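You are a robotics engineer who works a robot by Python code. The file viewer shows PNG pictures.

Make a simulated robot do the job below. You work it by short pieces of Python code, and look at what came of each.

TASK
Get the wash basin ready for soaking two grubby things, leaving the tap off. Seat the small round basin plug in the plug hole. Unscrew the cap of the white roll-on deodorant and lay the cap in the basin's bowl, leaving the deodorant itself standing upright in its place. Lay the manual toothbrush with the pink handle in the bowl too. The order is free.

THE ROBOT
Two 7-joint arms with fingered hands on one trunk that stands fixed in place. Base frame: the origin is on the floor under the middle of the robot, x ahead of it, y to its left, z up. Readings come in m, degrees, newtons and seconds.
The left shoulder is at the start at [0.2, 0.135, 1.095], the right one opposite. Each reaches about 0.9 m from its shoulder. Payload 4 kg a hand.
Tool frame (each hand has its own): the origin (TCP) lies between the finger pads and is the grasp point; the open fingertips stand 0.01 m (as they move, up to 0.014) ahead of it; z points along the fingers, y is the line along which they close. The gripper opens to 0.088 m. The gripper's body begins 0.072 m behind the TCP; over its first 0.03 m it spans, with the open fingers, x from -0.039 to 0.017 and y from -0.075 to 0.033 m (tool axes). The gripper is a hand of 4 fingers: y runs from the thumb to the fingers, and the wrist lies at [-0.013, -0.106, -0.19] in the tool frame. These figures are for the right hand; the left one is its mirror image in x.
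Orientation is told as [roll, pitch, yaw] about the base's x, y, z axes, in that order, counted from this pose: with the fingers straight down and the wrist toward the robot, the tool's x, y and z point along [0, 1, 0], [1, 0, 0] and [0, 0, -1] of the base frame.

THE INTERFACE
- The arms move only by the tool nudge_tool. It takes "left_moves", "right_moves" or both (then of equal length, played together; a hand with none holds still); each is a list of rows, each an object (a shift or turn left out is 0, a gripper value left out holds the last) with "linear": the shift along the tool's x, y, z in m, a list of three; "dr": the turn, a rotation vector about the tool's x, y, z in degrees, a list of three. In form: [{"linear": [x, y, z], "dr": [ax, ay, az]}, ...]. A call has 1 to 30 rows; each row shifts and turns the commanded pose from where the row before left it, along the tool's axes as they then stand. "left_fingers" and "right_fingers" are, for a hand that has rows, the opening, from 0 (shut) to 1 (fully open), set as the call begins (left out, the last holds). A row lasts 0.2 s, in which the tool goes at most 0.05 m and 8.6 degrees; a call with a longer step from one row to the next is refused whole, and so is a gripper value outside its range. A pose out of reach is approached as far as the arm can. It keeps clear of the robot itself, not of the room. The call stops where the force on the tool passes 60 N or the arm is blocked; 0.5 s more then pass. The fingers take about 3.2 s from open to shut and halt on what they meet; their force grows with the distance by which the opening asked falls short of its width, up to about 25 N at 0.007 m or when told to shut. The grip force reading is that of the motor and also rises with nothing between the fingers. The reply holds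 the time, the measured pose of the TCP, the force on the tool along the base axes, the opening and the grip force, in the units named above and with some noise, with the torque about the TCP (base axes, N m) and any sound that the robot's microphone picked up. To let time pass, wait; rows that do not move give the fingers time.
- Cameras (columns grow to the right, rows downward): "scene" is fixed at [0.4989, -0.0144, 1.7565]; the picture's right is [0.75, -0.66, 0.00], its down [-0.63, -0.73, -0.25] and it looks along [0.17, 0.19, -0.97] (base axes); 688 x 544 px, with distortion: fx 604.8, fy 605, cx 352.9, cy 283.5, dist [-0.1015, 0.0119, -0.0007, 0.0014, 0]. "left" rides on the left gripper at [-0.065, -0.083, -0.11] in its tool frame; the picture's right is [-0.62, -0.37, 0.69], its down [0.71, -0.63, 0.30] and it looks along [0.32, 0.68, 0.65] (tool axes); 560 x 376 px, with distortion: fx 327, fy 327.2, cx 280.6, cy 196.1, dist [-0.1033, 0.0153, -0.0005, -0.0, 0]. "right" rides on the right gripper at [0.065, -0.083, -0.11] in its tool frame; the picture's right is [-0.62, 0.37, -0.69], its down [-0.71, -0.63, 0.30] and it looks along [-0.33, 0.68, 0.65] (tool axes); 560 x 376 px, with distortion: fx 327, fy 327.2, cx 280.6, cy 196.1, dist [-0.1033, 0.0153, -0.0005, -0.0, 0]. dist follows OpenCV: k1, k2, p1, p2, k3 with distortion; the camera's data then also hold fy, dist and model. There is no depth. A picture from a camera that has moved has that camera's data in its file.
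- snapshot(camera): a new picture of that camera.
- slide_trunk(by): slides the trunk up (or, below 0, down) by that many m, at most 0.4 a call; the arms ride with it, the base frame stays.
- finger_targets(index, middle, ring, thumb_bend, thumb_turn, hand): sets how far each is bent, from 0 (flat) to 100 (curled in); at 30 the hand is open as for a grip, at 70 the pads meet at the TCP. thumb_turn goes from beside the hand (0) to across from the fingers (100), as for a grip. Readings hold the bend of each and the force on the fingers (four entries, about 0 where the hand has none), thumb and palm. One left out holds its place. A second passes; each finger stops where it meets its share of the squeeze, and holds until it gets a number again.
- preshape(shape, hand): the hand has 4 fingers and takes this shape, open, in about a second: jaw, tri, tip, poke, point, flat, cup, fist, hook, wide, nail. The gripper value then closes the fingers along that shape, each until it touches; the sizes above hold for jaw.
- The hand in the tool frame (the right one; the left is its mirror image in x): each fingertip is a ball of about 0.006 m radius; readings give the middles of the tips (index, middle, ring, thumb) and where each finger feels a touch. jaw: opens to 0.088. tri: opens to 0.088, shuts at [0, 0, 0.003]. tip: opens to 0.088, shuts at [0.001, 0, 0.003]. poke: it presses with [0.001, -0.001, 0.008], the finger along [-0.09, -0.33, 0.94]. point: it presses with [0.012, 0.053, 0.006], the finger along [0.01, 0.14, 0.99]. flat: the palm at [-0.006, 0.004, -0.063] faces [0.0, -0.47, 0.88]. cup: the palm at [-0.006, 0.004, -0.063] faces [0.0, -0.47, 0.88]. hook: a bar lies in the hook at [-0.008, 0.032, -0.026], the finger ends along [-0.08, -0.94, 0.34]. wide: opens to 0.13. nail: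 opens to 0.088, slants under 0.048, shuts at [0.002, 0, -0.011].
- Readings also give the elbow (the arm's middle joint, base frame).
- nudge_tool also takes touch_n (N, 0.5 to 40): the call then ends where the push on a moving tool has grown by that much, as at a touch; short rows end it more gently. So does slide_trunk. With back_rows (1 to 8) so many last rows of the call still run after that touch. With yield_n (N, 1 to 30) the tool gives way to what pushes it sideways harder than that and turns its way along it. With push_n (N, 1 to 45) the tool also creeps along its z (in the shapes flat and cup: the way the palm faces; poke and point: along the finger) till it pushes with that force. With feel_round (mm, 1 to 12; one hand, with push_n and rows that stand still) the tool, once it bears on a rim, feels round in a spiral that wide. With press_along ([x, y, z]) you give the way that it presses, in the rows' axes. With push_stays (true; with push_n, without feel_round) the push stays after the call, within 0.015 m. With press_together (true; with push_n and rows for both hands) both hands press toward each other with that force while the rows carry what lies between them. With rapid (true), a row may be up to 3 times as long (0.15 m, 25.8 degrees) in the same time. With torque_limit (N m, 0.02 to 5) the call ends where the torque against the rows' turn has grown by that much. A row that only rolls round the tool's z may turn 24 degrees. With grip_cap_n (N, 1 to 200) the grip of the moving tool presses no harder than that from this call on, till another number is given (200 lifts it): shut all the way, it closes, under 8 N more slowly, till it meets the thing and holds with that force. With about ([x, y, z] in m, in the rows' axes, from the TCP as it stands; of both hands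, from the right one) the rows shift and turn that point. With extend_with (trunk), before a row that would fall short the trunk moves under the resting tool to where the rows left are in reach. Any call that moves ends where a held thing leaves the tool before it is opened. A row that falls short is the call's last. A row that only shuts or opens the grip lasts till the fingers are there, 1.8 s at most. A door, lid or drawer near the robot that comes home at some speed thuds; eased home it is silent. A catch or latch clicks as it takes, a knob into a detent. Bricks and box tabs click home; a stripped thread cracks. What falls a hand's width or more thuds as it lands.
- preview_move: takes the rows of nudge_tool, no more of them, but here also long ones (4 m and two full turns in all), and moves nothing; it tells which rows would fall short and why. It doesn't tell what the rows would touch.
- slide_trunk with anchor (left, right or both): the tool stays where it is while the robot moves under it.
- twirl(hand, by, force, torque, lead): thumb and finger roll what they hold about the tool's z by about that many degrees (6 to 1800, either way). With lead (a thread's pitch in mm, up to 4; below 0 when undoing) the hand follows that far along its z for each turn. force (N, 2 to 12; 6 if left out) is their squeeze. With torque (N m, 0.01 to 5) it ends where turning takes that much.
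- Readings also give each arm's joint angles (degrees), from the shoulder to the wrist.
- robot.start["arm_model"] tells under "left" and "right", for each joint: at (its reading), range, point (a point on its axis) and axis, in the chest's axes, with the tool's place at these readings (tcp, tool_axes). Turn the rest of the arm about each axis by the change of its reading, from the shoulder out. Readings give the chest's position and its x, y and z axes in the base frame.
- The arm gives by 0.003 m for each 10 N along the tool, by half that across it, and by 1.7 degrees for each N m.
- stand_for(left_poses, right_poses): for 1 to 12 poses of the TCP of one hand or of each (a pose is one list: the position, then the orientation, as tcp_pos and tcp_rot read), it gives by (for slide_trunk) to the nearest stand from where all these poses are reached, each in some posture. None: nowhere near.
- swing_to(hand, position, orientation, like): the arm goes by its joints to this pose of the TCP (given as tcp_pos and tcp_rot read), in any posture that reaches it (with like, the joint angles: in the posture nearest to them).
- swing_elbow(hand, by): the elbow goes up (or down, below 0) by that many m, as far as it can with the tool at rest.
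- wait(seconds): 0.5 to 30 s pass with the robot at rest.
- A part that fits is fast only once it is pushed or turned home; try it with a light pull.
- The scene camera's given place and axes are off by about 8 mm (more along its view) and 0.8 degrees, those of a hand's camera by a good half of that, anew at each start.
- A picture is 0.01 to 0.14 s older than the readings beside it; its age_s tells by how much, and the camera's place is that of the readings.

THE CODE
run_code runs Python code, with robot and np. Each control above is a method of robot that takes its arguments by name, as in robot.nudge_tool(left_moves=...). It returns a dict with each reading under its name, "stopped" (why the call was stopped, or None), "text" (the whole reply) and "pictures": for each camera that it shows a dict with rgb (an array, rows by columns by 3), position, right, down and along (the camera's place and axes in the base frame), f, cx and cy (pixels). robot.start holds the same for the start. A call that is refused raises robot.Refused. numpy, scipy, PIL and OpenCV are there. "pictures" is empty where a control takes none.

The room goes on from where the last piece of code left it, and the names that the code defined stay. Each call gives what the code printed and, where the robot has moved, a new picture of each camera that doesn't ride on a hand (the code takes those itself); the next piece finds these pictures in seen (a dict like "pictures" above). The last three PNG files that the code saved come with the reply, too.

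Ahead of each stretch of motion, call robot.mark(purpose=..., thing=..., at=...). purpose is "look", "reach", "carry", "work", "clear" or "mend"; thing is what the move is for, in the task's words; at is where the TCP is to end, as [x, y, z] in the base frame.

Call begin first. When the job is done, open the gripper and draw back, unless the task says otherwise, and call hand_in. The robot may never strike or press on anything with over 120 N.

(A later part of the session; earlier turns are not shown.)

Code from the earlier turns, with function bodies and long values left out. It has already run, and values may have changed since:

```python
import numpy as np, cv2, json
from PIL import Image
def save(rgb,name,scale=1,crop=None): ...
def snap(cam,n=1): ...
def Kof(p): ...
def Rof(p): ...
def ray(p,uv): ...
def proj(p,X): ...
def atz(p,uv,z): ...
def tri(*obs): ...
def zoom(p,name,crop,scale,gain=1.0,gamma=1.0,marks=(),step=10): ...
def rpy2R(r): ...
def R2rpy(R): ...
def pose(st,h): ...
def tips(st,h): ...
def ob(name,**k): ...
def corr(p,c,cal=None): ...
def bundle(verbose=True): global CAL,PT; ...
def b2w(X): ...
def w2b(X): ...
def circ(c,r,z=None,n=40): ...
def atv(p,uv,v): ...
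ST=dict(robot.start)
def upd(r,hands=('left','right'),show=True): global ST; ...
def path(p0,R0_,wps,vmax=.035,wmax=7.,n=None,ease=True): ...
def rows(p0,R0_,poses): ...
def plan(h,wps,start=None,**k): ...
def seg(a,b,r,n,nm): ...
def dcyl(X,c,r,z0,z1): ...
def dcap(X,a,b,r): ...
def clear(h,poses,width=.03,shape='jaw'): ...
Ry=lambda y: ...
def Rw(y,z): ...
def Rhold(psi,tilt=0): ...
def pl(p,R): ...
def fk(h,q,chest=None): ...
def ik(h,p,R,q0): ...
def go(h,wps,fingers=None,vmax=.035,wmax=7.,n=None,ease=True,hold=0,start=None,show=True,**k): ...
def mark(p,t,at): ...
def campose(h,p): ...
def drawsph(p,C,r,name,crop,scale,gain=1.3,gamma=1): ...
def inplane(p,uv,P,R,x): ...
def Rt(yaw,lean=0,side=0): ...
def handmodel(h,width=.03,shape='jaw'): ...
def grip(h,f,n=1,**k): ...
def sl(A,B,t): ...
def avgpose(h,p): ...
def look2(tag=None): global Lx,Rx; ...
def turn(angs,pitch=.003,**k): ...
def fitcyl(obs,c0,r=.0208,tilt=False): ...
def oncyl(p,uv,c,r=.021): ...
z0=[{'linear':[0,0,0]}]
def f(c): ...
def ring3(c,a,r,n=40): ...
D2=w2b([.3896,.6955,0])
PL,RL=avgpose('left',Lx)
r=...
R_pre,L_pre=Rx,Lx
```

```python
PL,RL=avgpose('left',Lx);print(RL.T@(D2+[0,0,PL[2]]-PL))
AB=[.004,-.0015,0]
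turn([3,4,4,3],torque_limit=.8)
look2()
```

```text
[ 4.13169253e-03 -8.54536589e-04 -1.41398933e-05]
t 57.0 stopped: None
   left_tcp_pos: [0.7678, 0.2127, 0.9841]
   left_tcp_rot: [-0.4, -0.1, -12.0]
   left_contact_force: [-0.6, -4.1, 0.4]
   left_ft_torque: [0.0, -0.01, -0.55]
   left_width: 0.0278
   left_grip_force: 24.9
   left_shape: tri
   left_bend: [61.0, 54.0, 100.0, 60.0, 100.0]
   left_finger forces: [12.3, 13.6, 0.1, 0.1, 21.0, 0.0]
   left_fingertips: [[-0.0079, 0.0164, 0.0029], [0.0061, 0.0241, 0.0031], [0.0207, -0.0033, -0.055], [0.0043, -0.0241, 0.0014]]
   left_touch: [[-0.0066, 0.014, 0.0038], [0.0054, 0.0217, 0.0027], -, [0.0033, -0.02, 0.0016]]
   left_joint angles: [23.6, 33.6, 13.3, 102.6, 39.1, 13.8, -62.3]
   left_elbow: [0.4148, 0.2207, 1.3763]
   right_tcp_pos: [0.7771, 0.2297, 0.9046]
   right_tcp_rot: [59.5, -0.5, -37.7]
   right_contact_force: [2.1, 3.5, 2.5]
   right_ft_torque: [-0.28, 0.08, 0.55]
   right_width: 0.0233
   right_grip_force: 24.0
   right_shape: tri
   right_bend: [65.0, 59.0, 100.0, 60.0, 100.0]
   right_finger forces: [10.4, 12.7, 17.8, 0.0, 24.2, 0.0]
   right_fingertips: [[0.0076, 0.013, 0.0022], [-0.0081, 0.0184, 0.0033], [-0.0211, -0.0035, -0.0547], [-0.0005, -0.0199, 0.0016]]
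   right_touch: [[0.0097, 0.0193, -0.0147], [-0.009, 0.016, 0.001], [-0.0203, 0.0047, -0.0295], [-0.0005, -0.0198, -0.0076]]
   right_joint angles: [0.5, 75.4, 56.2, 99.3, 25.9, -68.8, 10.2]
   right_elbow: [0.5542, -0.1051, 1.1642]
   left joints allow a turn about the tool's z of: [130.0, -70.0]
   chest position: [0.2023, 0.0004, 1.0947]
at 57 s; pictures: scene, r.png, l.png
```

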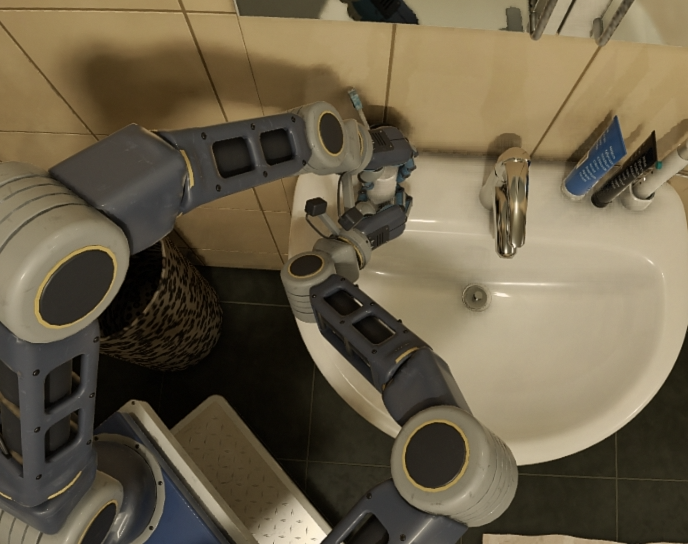

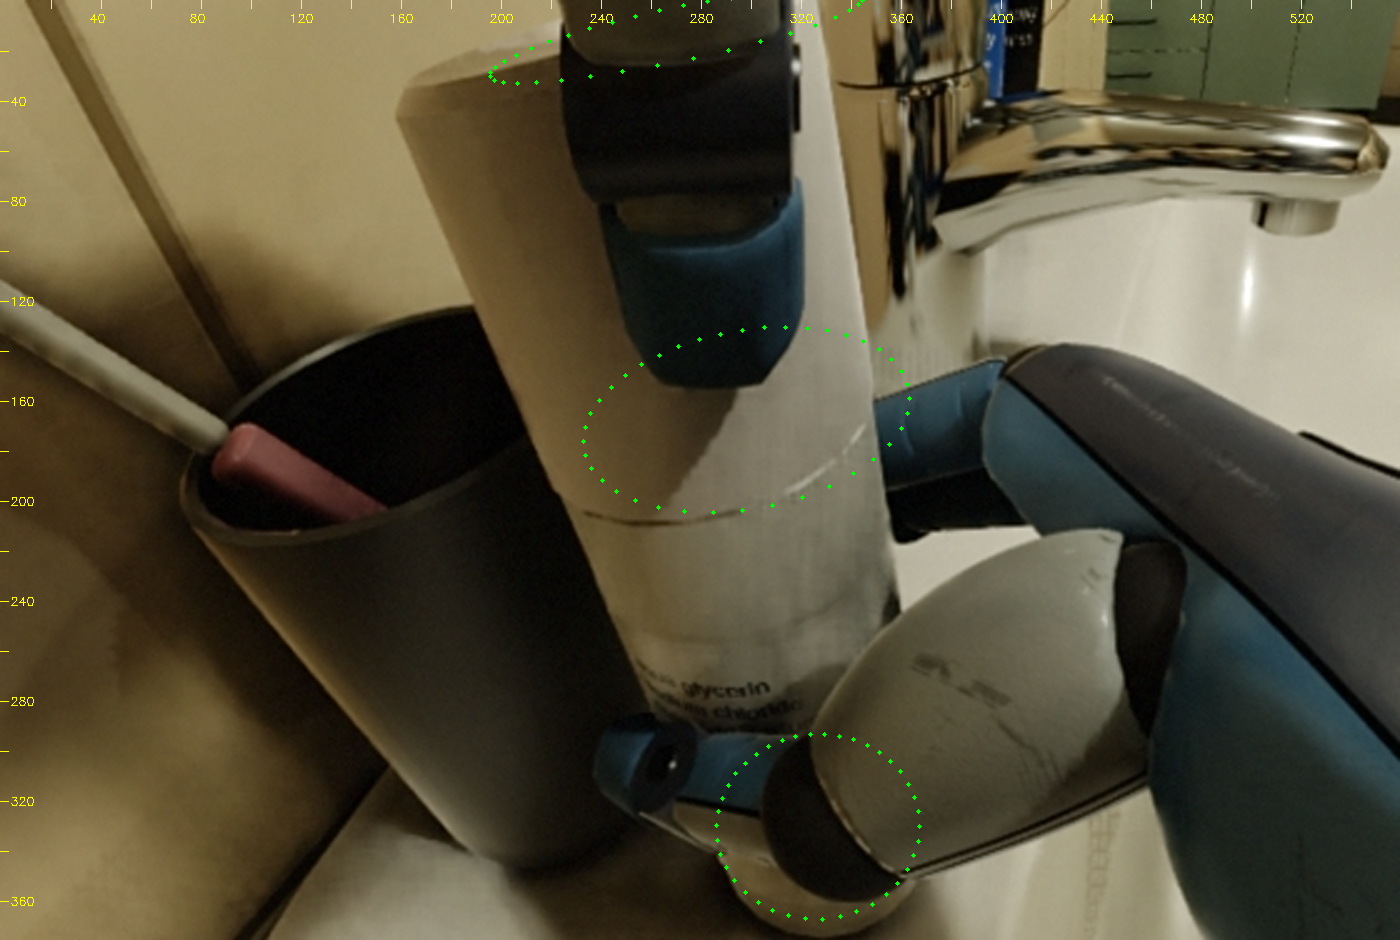

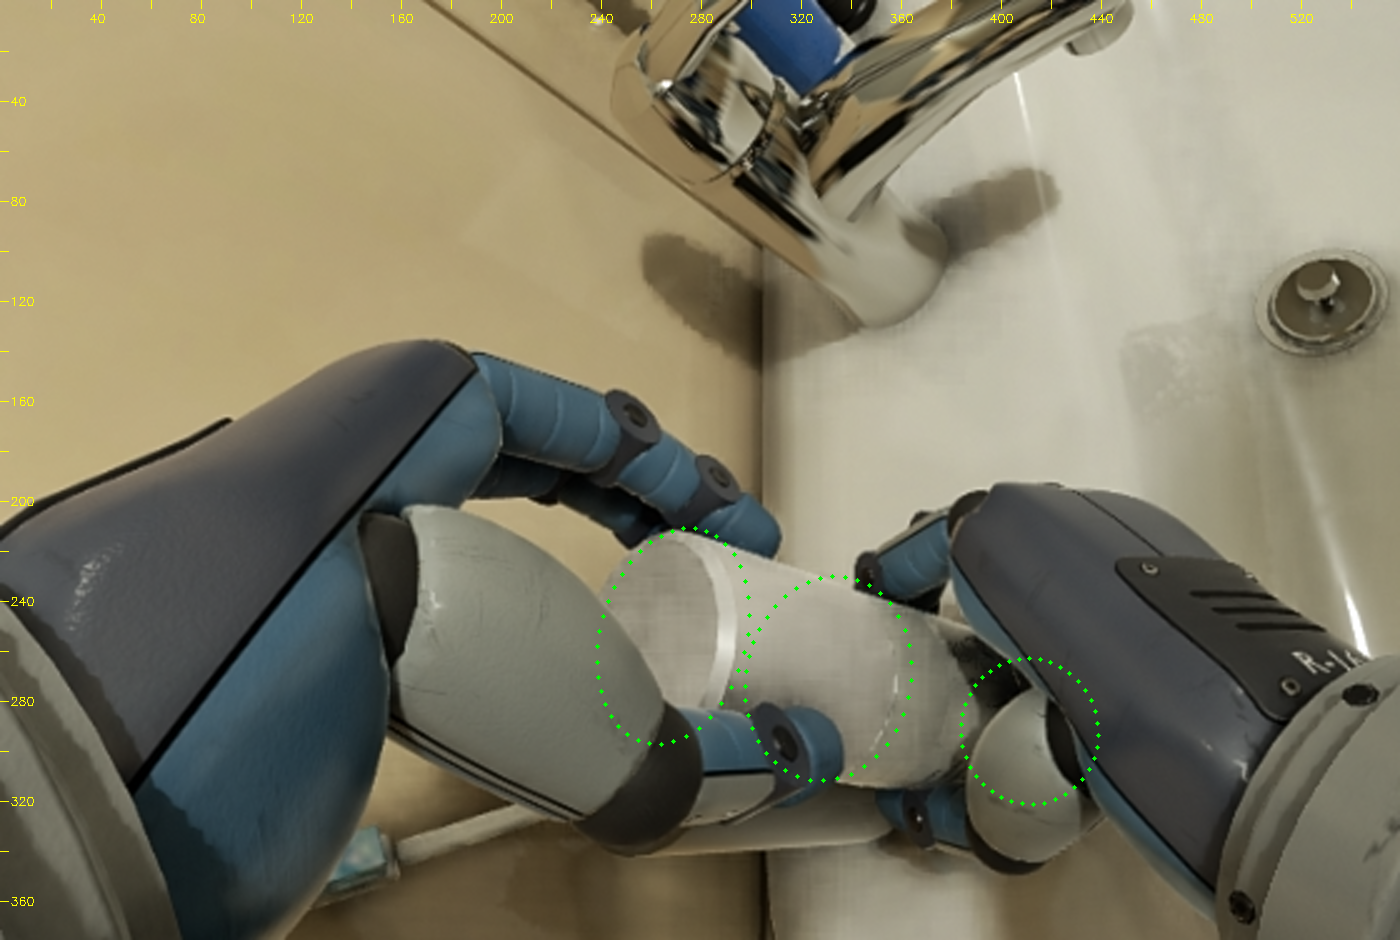

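```python
Rc_,Lc_=corr(Rx,'right'),corr(Lx,'left');PL,RL=avgpose('left',Lx)
def unwrap(p,top,ax,r=.0208):
    e1=np.array([1,0,0.]);e1-=ax*(e1@ax);e1/=np.linalg.norm(e1);e2=np.cross(ax,e1)
    t=np.radians(np.arange(100,250,.25));h=np.arange(0,.085,.00015)
    X=top-h[:,None,None]*ax+r*(np.cos(t)[None,:,None]*e1+np.sin(t)[None,:,None]*e2)
    uv=proj(p,X.reshape(-1,3)).reshape(len(h),len(t),2).astype(np.float32)
    g=cv2.remap(p['rgb'].mean(2).astype(np.float32),uv[...,0],uv[...,1],cv2.INTER_CUBIC)
    g=np.log(np.maximum(g,1));return np.clip(128+1500*(cv2.GaussianBlur(g,(0,0),2.5)-cv2.GaussianBlur(g,(0,0),18)),0,255).astype(np.uint8)
Rx=snap('right',24);Rc_=corr(Rx,'right')
t1_=atz(corr(L_pre,'left'),(273,246),.9995);t2_=atz(Lc_,(260.5,253),.9995);print(b2w(t1_),b2w(t2_),RL.T@(t2_-PL))
n_=lambda v:v/np.linalg.norm(v)
Image.fromarray(np.hstack([unwrap(corr(R_pre,'right'),t1_,n_(t1_-D2-[0,0,.9])),unwrap(Rc_,t2_,n_(t2_-D2-[0,0,.9]))])).save('r.png')
zoom(L_pre,'a.png',(225,185,355,335),5,gain=1.3,gamma=2);zoom(Lx,'b.png',(225,185,355,335),5,gain=1.3,gamma=2)
Image.fromarray(np.hstack([np.array(Image.open('a.png')),np.array(Image.open('b.png'))])).save('l.png')
import os;os.remove('a.png');os.remove('b.png')
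```

```text
[0.38799299 0.69520608 0.9995    ] [0.38994924 0.69918369 0.9995    ] [ 0.00727374  0.0007974  -0.01569066]
at 57 s; pictures: r.png, l.png
```

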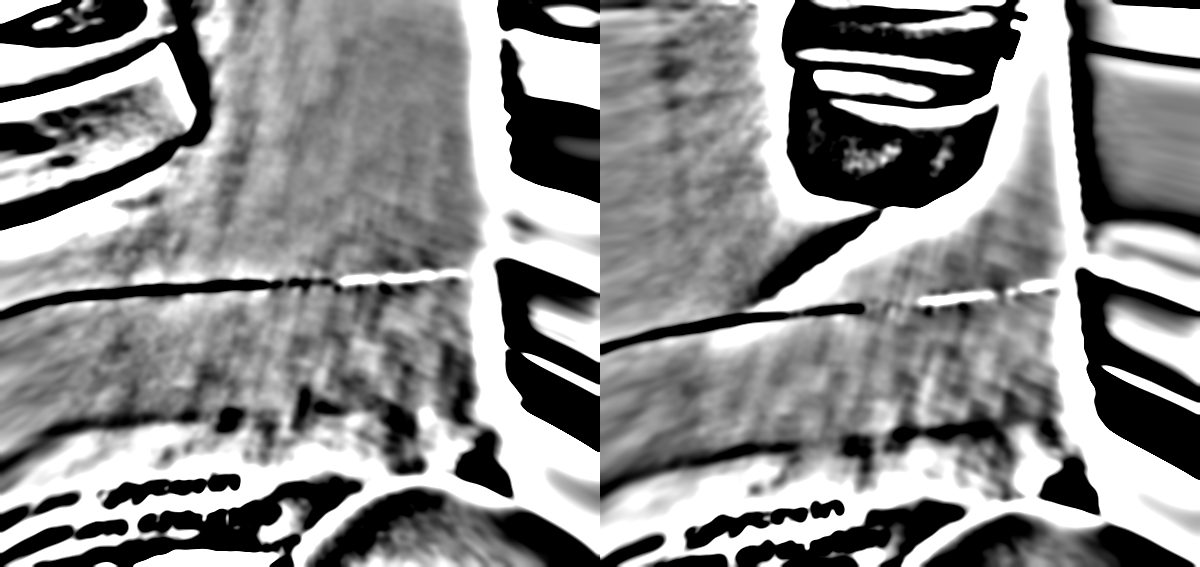

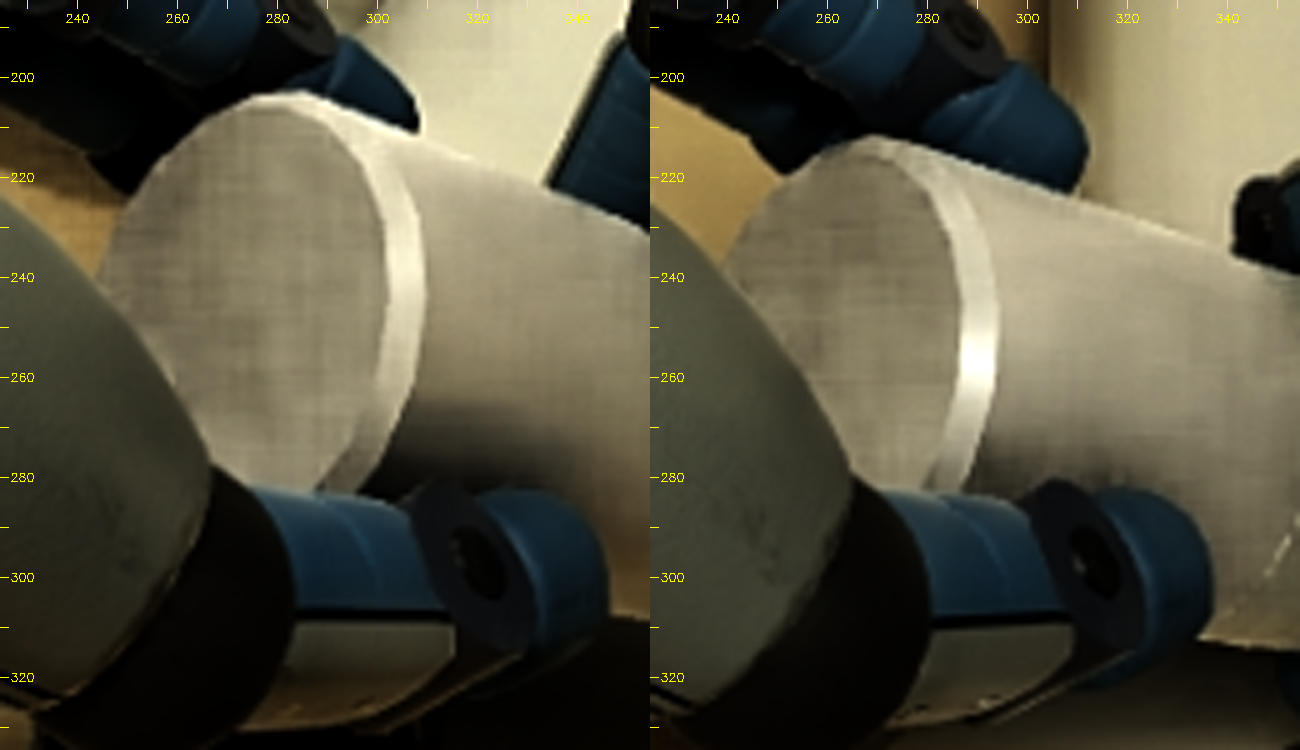

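```python
C3=w2b([.3888,.6962,.9835])
TL=C3-Ry(-45)@np.array([-.001,0,0])
mark('mend','cap of the roll-on deodorant',TL)
ps,rw=plan('left',[(TL,Ry(-45))],start=(PL,RL),n=6)
upd(robot.nudge_tool(left_moves=[{'linear':[0,0,0],'dr':[0,0,0]}]*2+rw,left_fingers=.62))
look2();PL,RL=avgpose('left',Lx)
```

```text
t 60.5 stopped: None
   left_tcp_pos: [0.7662, 0.2195, 0.9842]
   left_tcp_rot: [0.1, 0.2, -43.9]
   left_contact_force: [0.0, -0.7, -0.2]
   left_ft_torque: [-0.01, -0.02, -0.01]
   left_width: 0.0532
   left_grip_force: 0.1
   left_shape: tri
   left_bend: [45.0, 45.0, 95.0, 46.0, 99.0]
   left_finger forces: [0.0, 0.1, 0.0, 0.1, 0.0, 0.0]
   left_fingertips: [[-0.0072, 0.0339, 0.0036], [0.0064, 0.0333, 0.0034], [0.0205, -0.0061, -0.0455], [-0.0001, -0.0337, 0.002]]
   left_joint angles: [34.6, 41.3, 24.1, 90.8, 29.2, 35.6, -84.3]
   left_elbow: [0.428, 0.271, 1.3452]
   right_tcp_pos: [0.7767, 0.2295, 0.9037]
   right_tcp_rot: [59.9, -0.2, -38.7]
   right_contact_force: [0.3, 0.3, 0.5]
   right_ft_torque: [0.0, -0.02, -0.01]
   right_width: 0.0247
   right_grip_force: 17.4
   right_shape: tri
   right_bend: [63.0, 59.0, 100.0, 56.0, 100.0]
   right_finger forces: [5.4, 8.7, 9.8, 0.1, 17.0, 0.0]
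   right_fingertips: [[0.0086, 0.0134, 0.0024], [-0.0081, 0.0184, 0.0033], [-0.0211, -0.0035, -0.0547], [0.0, -0.0201, 0.0021]]
   right_touch: [[0.0094, 0.0196, -0.0156], [-0.008, 0.0167, 0.0017], [-0.0196, 0.0053, -0.0285], [-0.0007, -0.0193, -0.007]]
   right_joint angles: [0.4, 75.6, 56.3, 99.4, 26.0, -69.8, 10.9]
   right_elbow: [0.5508, -0.1056, 1.1655]
   left joints allow a turn about the tool's z of: [100.0, -110.0]
   chest position: [0.2023, 0.0005, 1.0947]
at 61 s; pictures: scene, r.png, l.png
```

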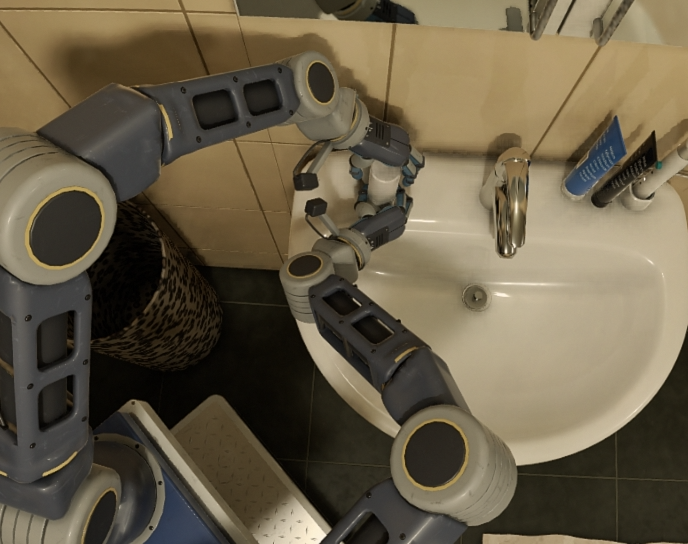

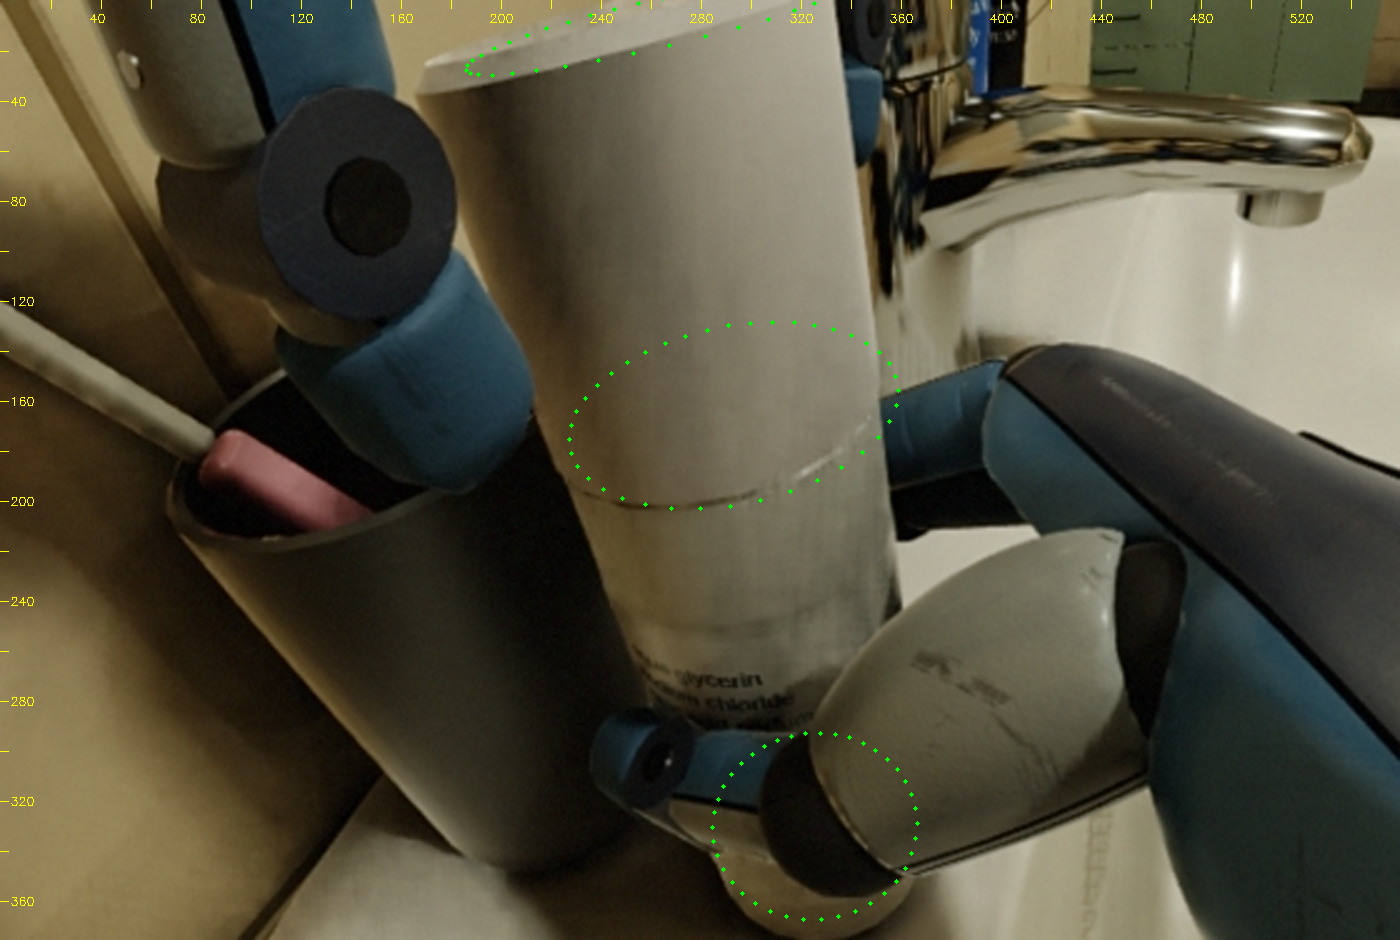

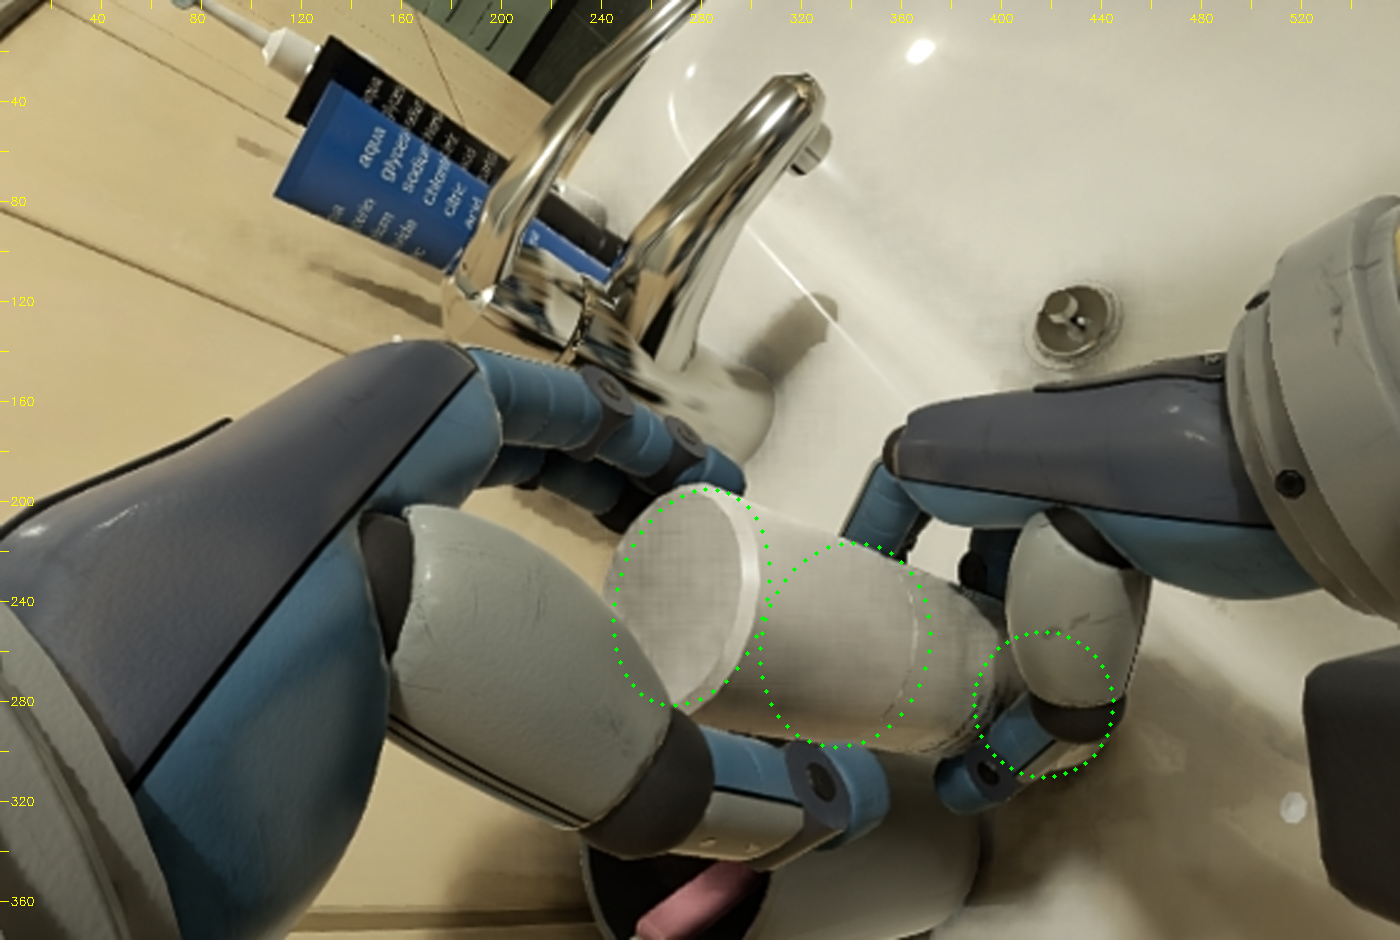

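```python
Lc_=corr(Lx,'left');Pc,Rcc=campose('left',Lx)
for z in (.9995,1.001,1.0025): print(z,(Rcc.T@(atz(Lc_,(270.5,237.5),z)-Pc)).round(4))
c=Rcc.T@(atz(Lc_,(270.5,237.5),1.0012)-Pc)
d=np.array([c[0]+.0015,c[1]-.0005,0]);print(d)
upd(robot.nudge_tool(left_moves=[{'linear':(d/2).tolist()}]*2+z0*5,left_fingers=0))
look2();L_pre=Lx;R_pre=Rx
```

```text
0.9995 [-0.0002  0.0018 -0.0165]
1.001 [-0.0011  0.0004 -0.018 ]
1.0025 [-0.0021 -0.001  -0.0195]
[ 0.00022407 -0.00029322  0.        ]
t 63.0 stopped: None
   left_tcp_pos: [0.7667, 0.2194, 0.984]
   left_tcp_rot: [0.1, 0.1, -43.9]
   left_contact_force: [1.1, 0.9, 0.5]
   left_mean force: [0.72, 0.03, 0.09]
   left_ft_torque: [0.0, -0.04, -0.01]
   left_width: 0.0302
   left_grip_force: 25.4
   left_shape: tri
   left_bend: [53.0, 54.0, 100.0, 57.0, 100.0]
   left_finger forces: [12.9, 9.8, 0.1, 0.0, 23.3, 0.0]
   left_fingertips: [[-0.0097, 0.0244, 0.0027], [0.0083, 0.0242, 0.0031], [0.0206, -0.0042, -0.0544], [0.0001, -0.0226, 0.0015]]
   left_touch: [[-0.0074, 0.0202, 0.003], [0.0063, 0.0208, 0.0029], -, [-0.0005, -0.019, 0.0018]]
   left_joint angles: [34.6, 41.4, 24.1, 90.8, 29.2, 35.5, -84.3]
   left_elbow: [0.4272, 0.2722, 1.3423]
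   right_tcp_pos: [0.7766, 0.2294, 0.9035]
   right_tcp_rot: [59.9, -0.2, -38.6]
   right_contact_force: [-1.1, 0.6, 0.0]
   right_mean force: [-0.83, -0.11, 0.0]
   right_ft_torque: [-0.02, -0.02, -0.01]
   right_width: 0.024
   right_grip_force: 17.6
   right_shape: tri
   right_bend: [63.0, 59.0, 100.0, 58.0, 100.0]
   right_finger forces: [5.6, 9.1, 11.2, 0.0, 18.6, 0.0]
   right_fingertips: [[0.0086, 0.0134, 0.0024], [-0.0069, 0.0182, 0.0025], [-0.0211, -0.0035, -0.0547], [0.0, -0.0201, 0.0021]]
   right_touch: [[0.0097, 0.0186, -0.0152], [-0.0081, 0.0154, 0.0011], [-0.0203, 0.0052, -0.0283], [-0.0004, -0.02, -0.0071]]
   right_joint angles: [0.3, 75.6, 56.3, 99.4, 25.9, -69.9, 11.0]
   right_elbow: [0.5508, -0.1056, 1.1655]
   left joints allow a turn about the tool's z of: [100.0, -110.0]
   chest position: [0.2024, 0.0005, 1.0947]
at 63 s; pictures: scene, r.png, l.png
```

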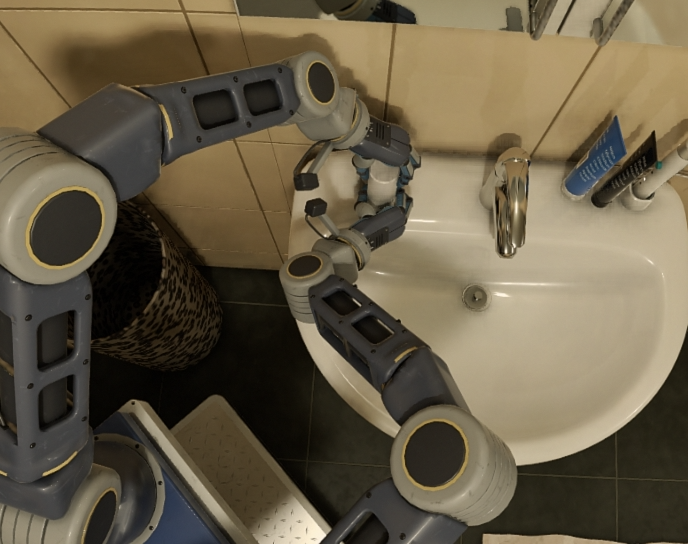

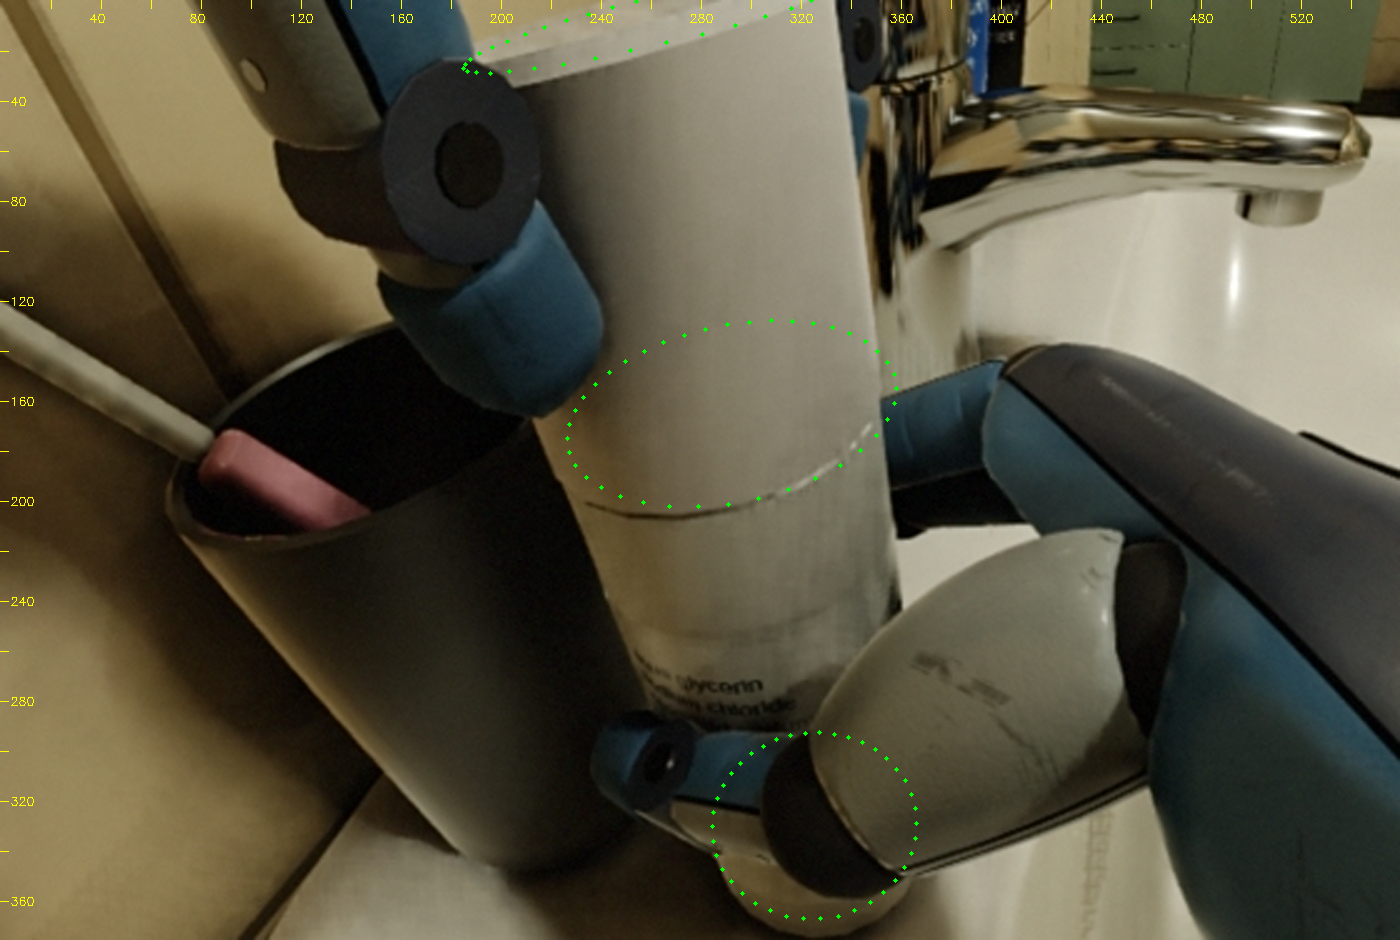

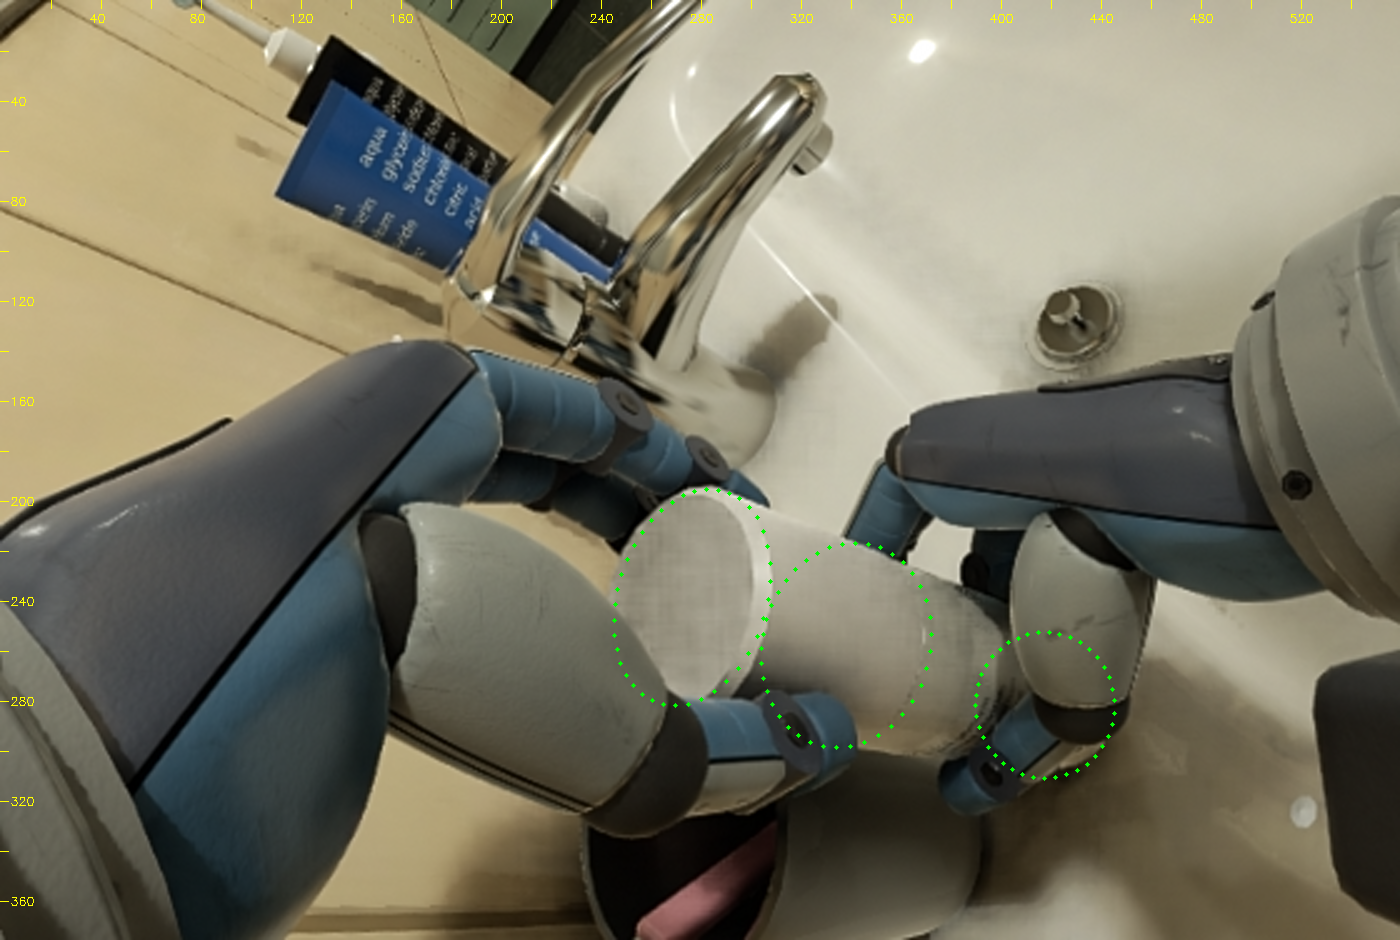

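```python
AB=[0,.002,0]
mark('work','cap of the roll-on deodorant',pose(ST,'left')[0])
turn([4,8,8,8,4],pitch=.001)
look2()
```

```text
t 64.5 stopped: None
   left_tcp_pos: [0.768, 0.2177, 0.984]
   left_tcp_rot: [0.4, 0.1, -13.0]
   left_contact_force: [-0.9, -1.5, 0.4]
   left_ft_torque: [-0.1, -0.06, -0.67]
   left_width: 0.0262
   left_grip_force: 24.7
   left_shape: tri
   left_bend: [56.0, 53.0, 100.0, 60.0, 100.0]
   left_finger forces: [16.7, 11.1, 0.0, 0.1, 30.0, 0.1]
   left_fingertips: [[-0.0089, 0.0207, 0.0035], [0.0059, 0.0245, 0.0031], [0.0206, -0.0042, -0.0544], [0.0115, -0.0219, 0.0009]]
   left_touch: [[-0.0072, 0.0197, 0.0033], [0.0059, 0.0226, 0.0028], -, [0.0096, -0.0196, 0.0015]]
   left_joint angles: [24.6, 34.0, 14.2, 102.1, 36.9, 13.9, -61.8]
   left_elbow: [0.4139, 0.2232, 1.3768]
   right_tcp_pos: [0.7766, 0.2291, 0.9044]
   right_tcp_rot: [59.6, -0.1, -37.6]
   right_contact_force: [0.0, 0.5, 3.4]
   right_ft_torque: [0.01, 0.15, 0.72]
   right_width: 0.0234
   right_grip_force: 24.9
   right_shape: tri
   right_bend: [64.0, 59.0, 100.0, 60.0, 100.0]
   right_finger forces: [9.5, 13.5, 21.6, 0.0, 24.8, 0.1]
   right_fingertips: [[0.0082, 0.0132, 0.0028], [-0.0081, 0.0178, 0.003], [-0.0206, -0.0017, -0.054], [-0.0026, -0.0204, 0.0018]]
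   right_touch: [[0.0083, 0.0192, -0.0137], [-0.0081, 0.0146, 0.0012], [-0.021, 0.0059, -0.0293], [-0.0037, -0.0196, -0.006]]
   right_joint angles: [0.6, 75.3, 56.3, 99.4, 26.0, -68.5, 10.2]
   right_elbow: [0.5534, -0.1082, 1.1656]
   left joints allow a turn about the tool's z of: [130.0, -70.0]
   chest position: [0.2023, 0.0004, 1.0947]
at 64 s; pictures: scene, r.png, l.png
```

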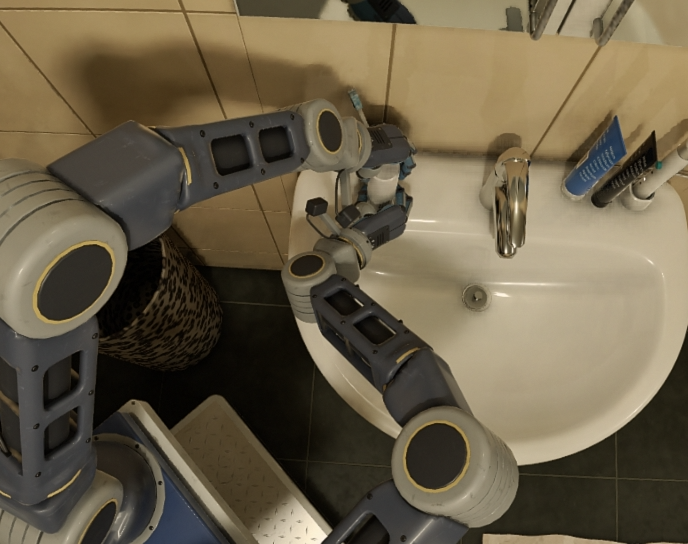

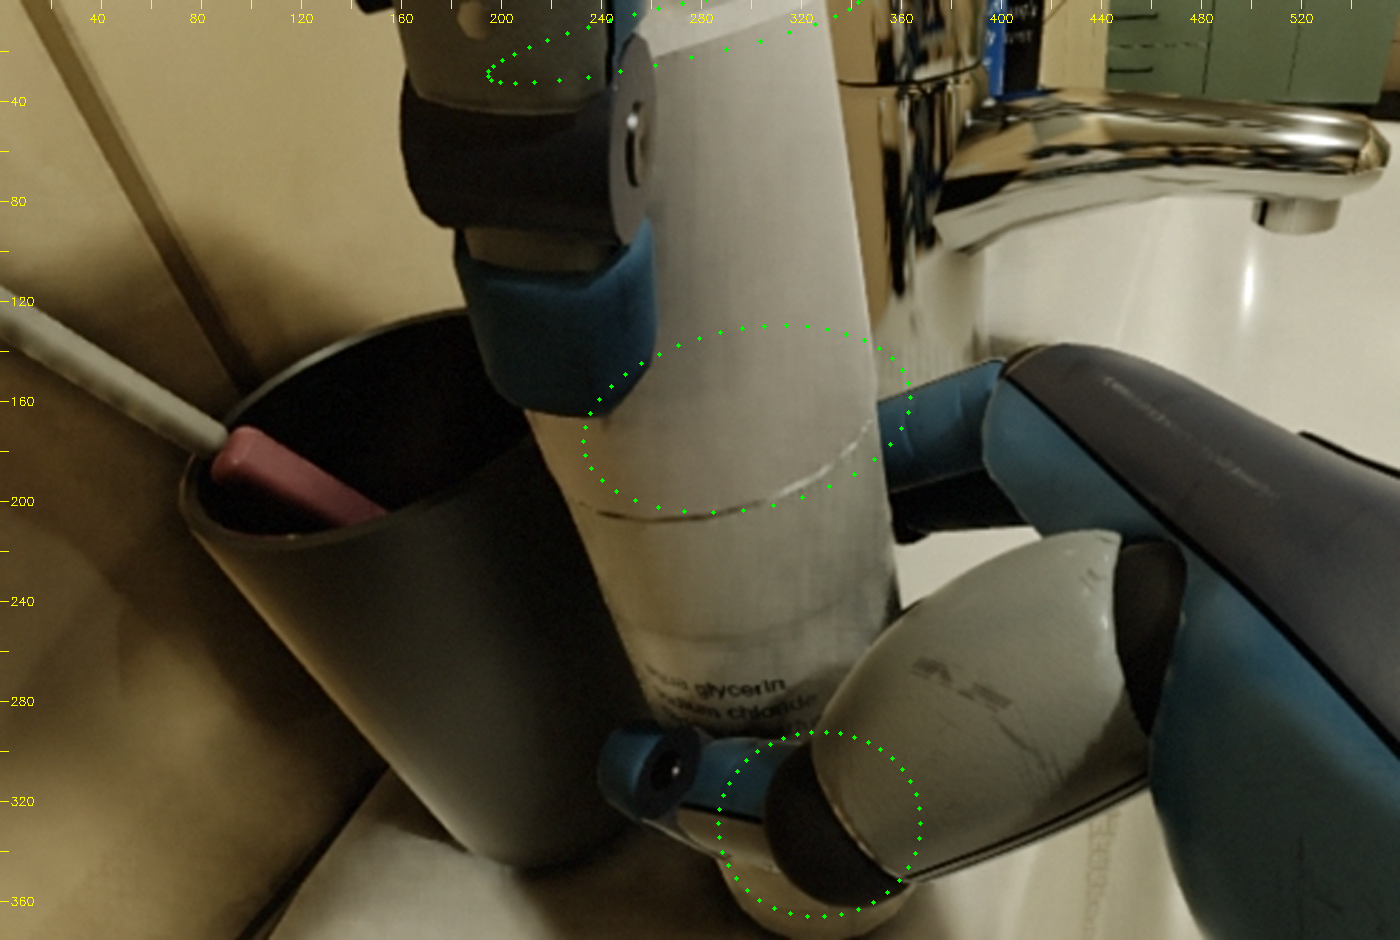

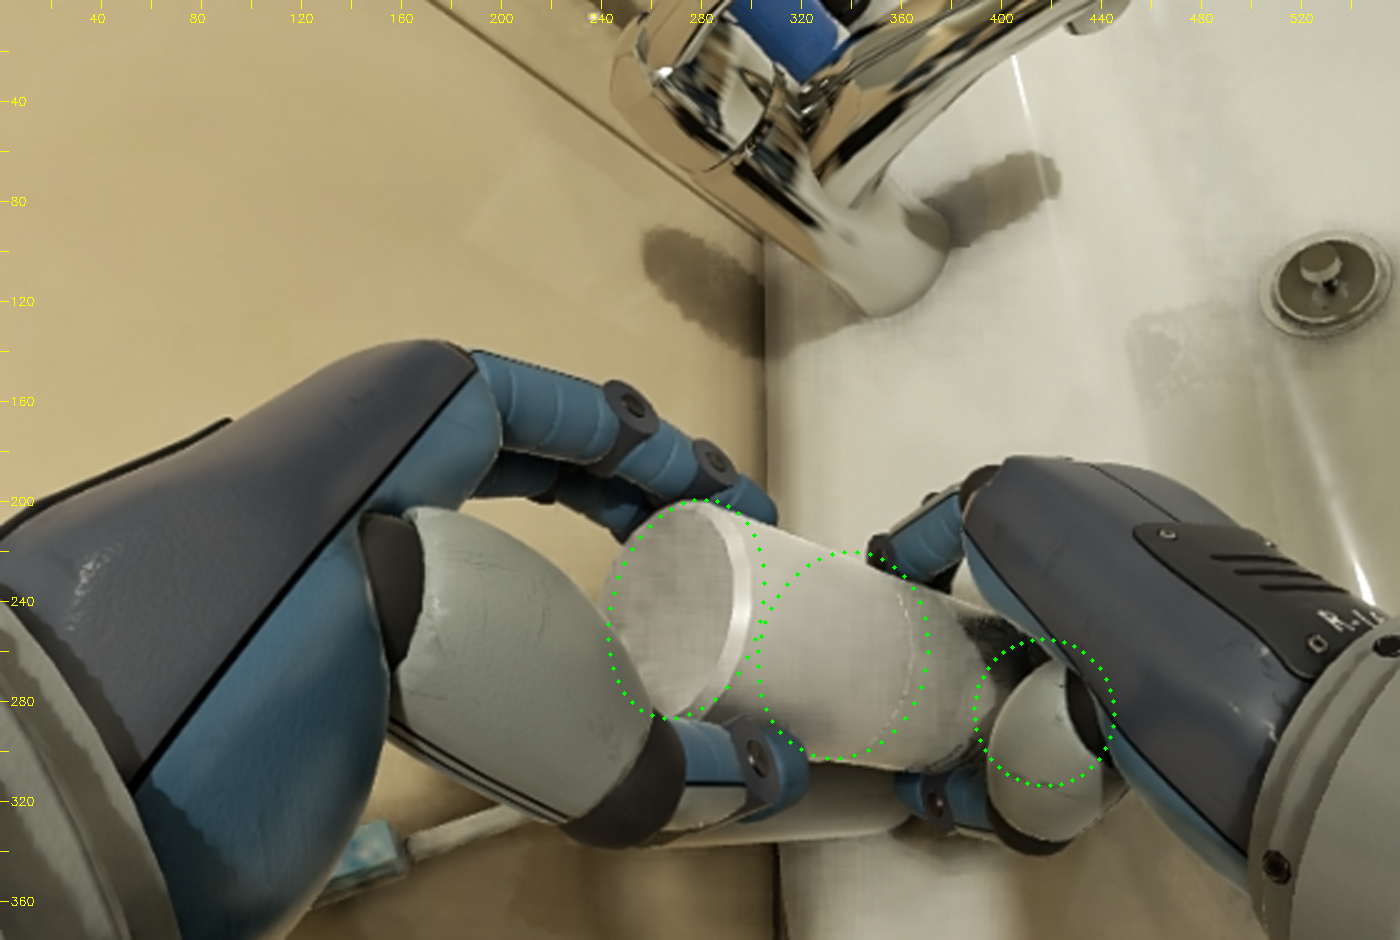

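```python
AB=[.003,.002,0]
turn([3,4,4,3],pitch=.001)
look2()
```

```text
t 65.8 stopped: None
   left_tcp_pos: [0.7684, 0.2204, 0.9844]
   left_tcp_rot: [0.5, 0.2, 2.1]
   left_contact_force: [1.5, 3.4, 0.1]
   left_ft_torque: [0.1, 0.01, -0.03]
   left_width: 0.0286
   left_grip_force: 24.7
   left_shape: tri
   left_bend: [53.0, 59.0, 100.0, 56.0, 90.0]
   left_finger forces: [15.2, 10.9, 0.0, 0.0, 21.8, 0.1]
   left_fingertips: [[-0.0049, 0.0246, 0.0028], [0.0099, 0.0188, 0.0017], [0.0206, -0.0042, -0.0544], [-0.0174, -0.0216, 0.0016]]
   left_touch: [[-0.0048, 0.0216, 0.0032], [0.0065, 0.0173, 0.0048], -, [-0.0167, -0.0187, 0.0005]]
   left_joint angles: [10.6, 32.0, -0.8, 104.4, 38.7, 8.7, -45.8]
   left_elbow: [0.416, 0.1759, 1.3834]
   right_tcp_pos: [0.7761, 0.2267, 0.9041]
   right_tcp_rot: [60.1, -0.1, -38.6]
   right_contact_force: [-0.7, -2.5, 1.3]
   right_ft_torque: [0.15, -0.09, 0.01]
   right_width: 0.0229
   right_grip_force: 24.2
   right_shape: tri
   right_bend: [64.0, 59.0, 100.0, 55.0, 100.0]
   right_finger forces: [9.4, 13.5, 17.7, 0.0, 23.5, 0.1]
   right_fingertips: [[0.0083, 0.0127, 0.0019], [-0.0081, 0.0178, 0.003], [-0.0205, -0.0029, -0.0553], [0.0011, -0.0191, 0.0015]]
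   right_touch: [[0.0094, 0.0194, -0.0146], [-0.0089, 0.0152, 0.002], [-0.021, 0.0068, -0.0285], [0.0007, -0.0181, -0.006]]
   right_joint angles: [0.6, 75.5, 56.3, 99.5, 26.0, -69.7, 11.0]
   right_elbow: [0.5567, -0.1083, 1.1649]
   left joints allow a turn about the tool's z of: [140.0, -60.0]
   chest position: [0.2023, 0.0004, 1.0947]
at 66 s; pictures: scene, r.png, l.png
```

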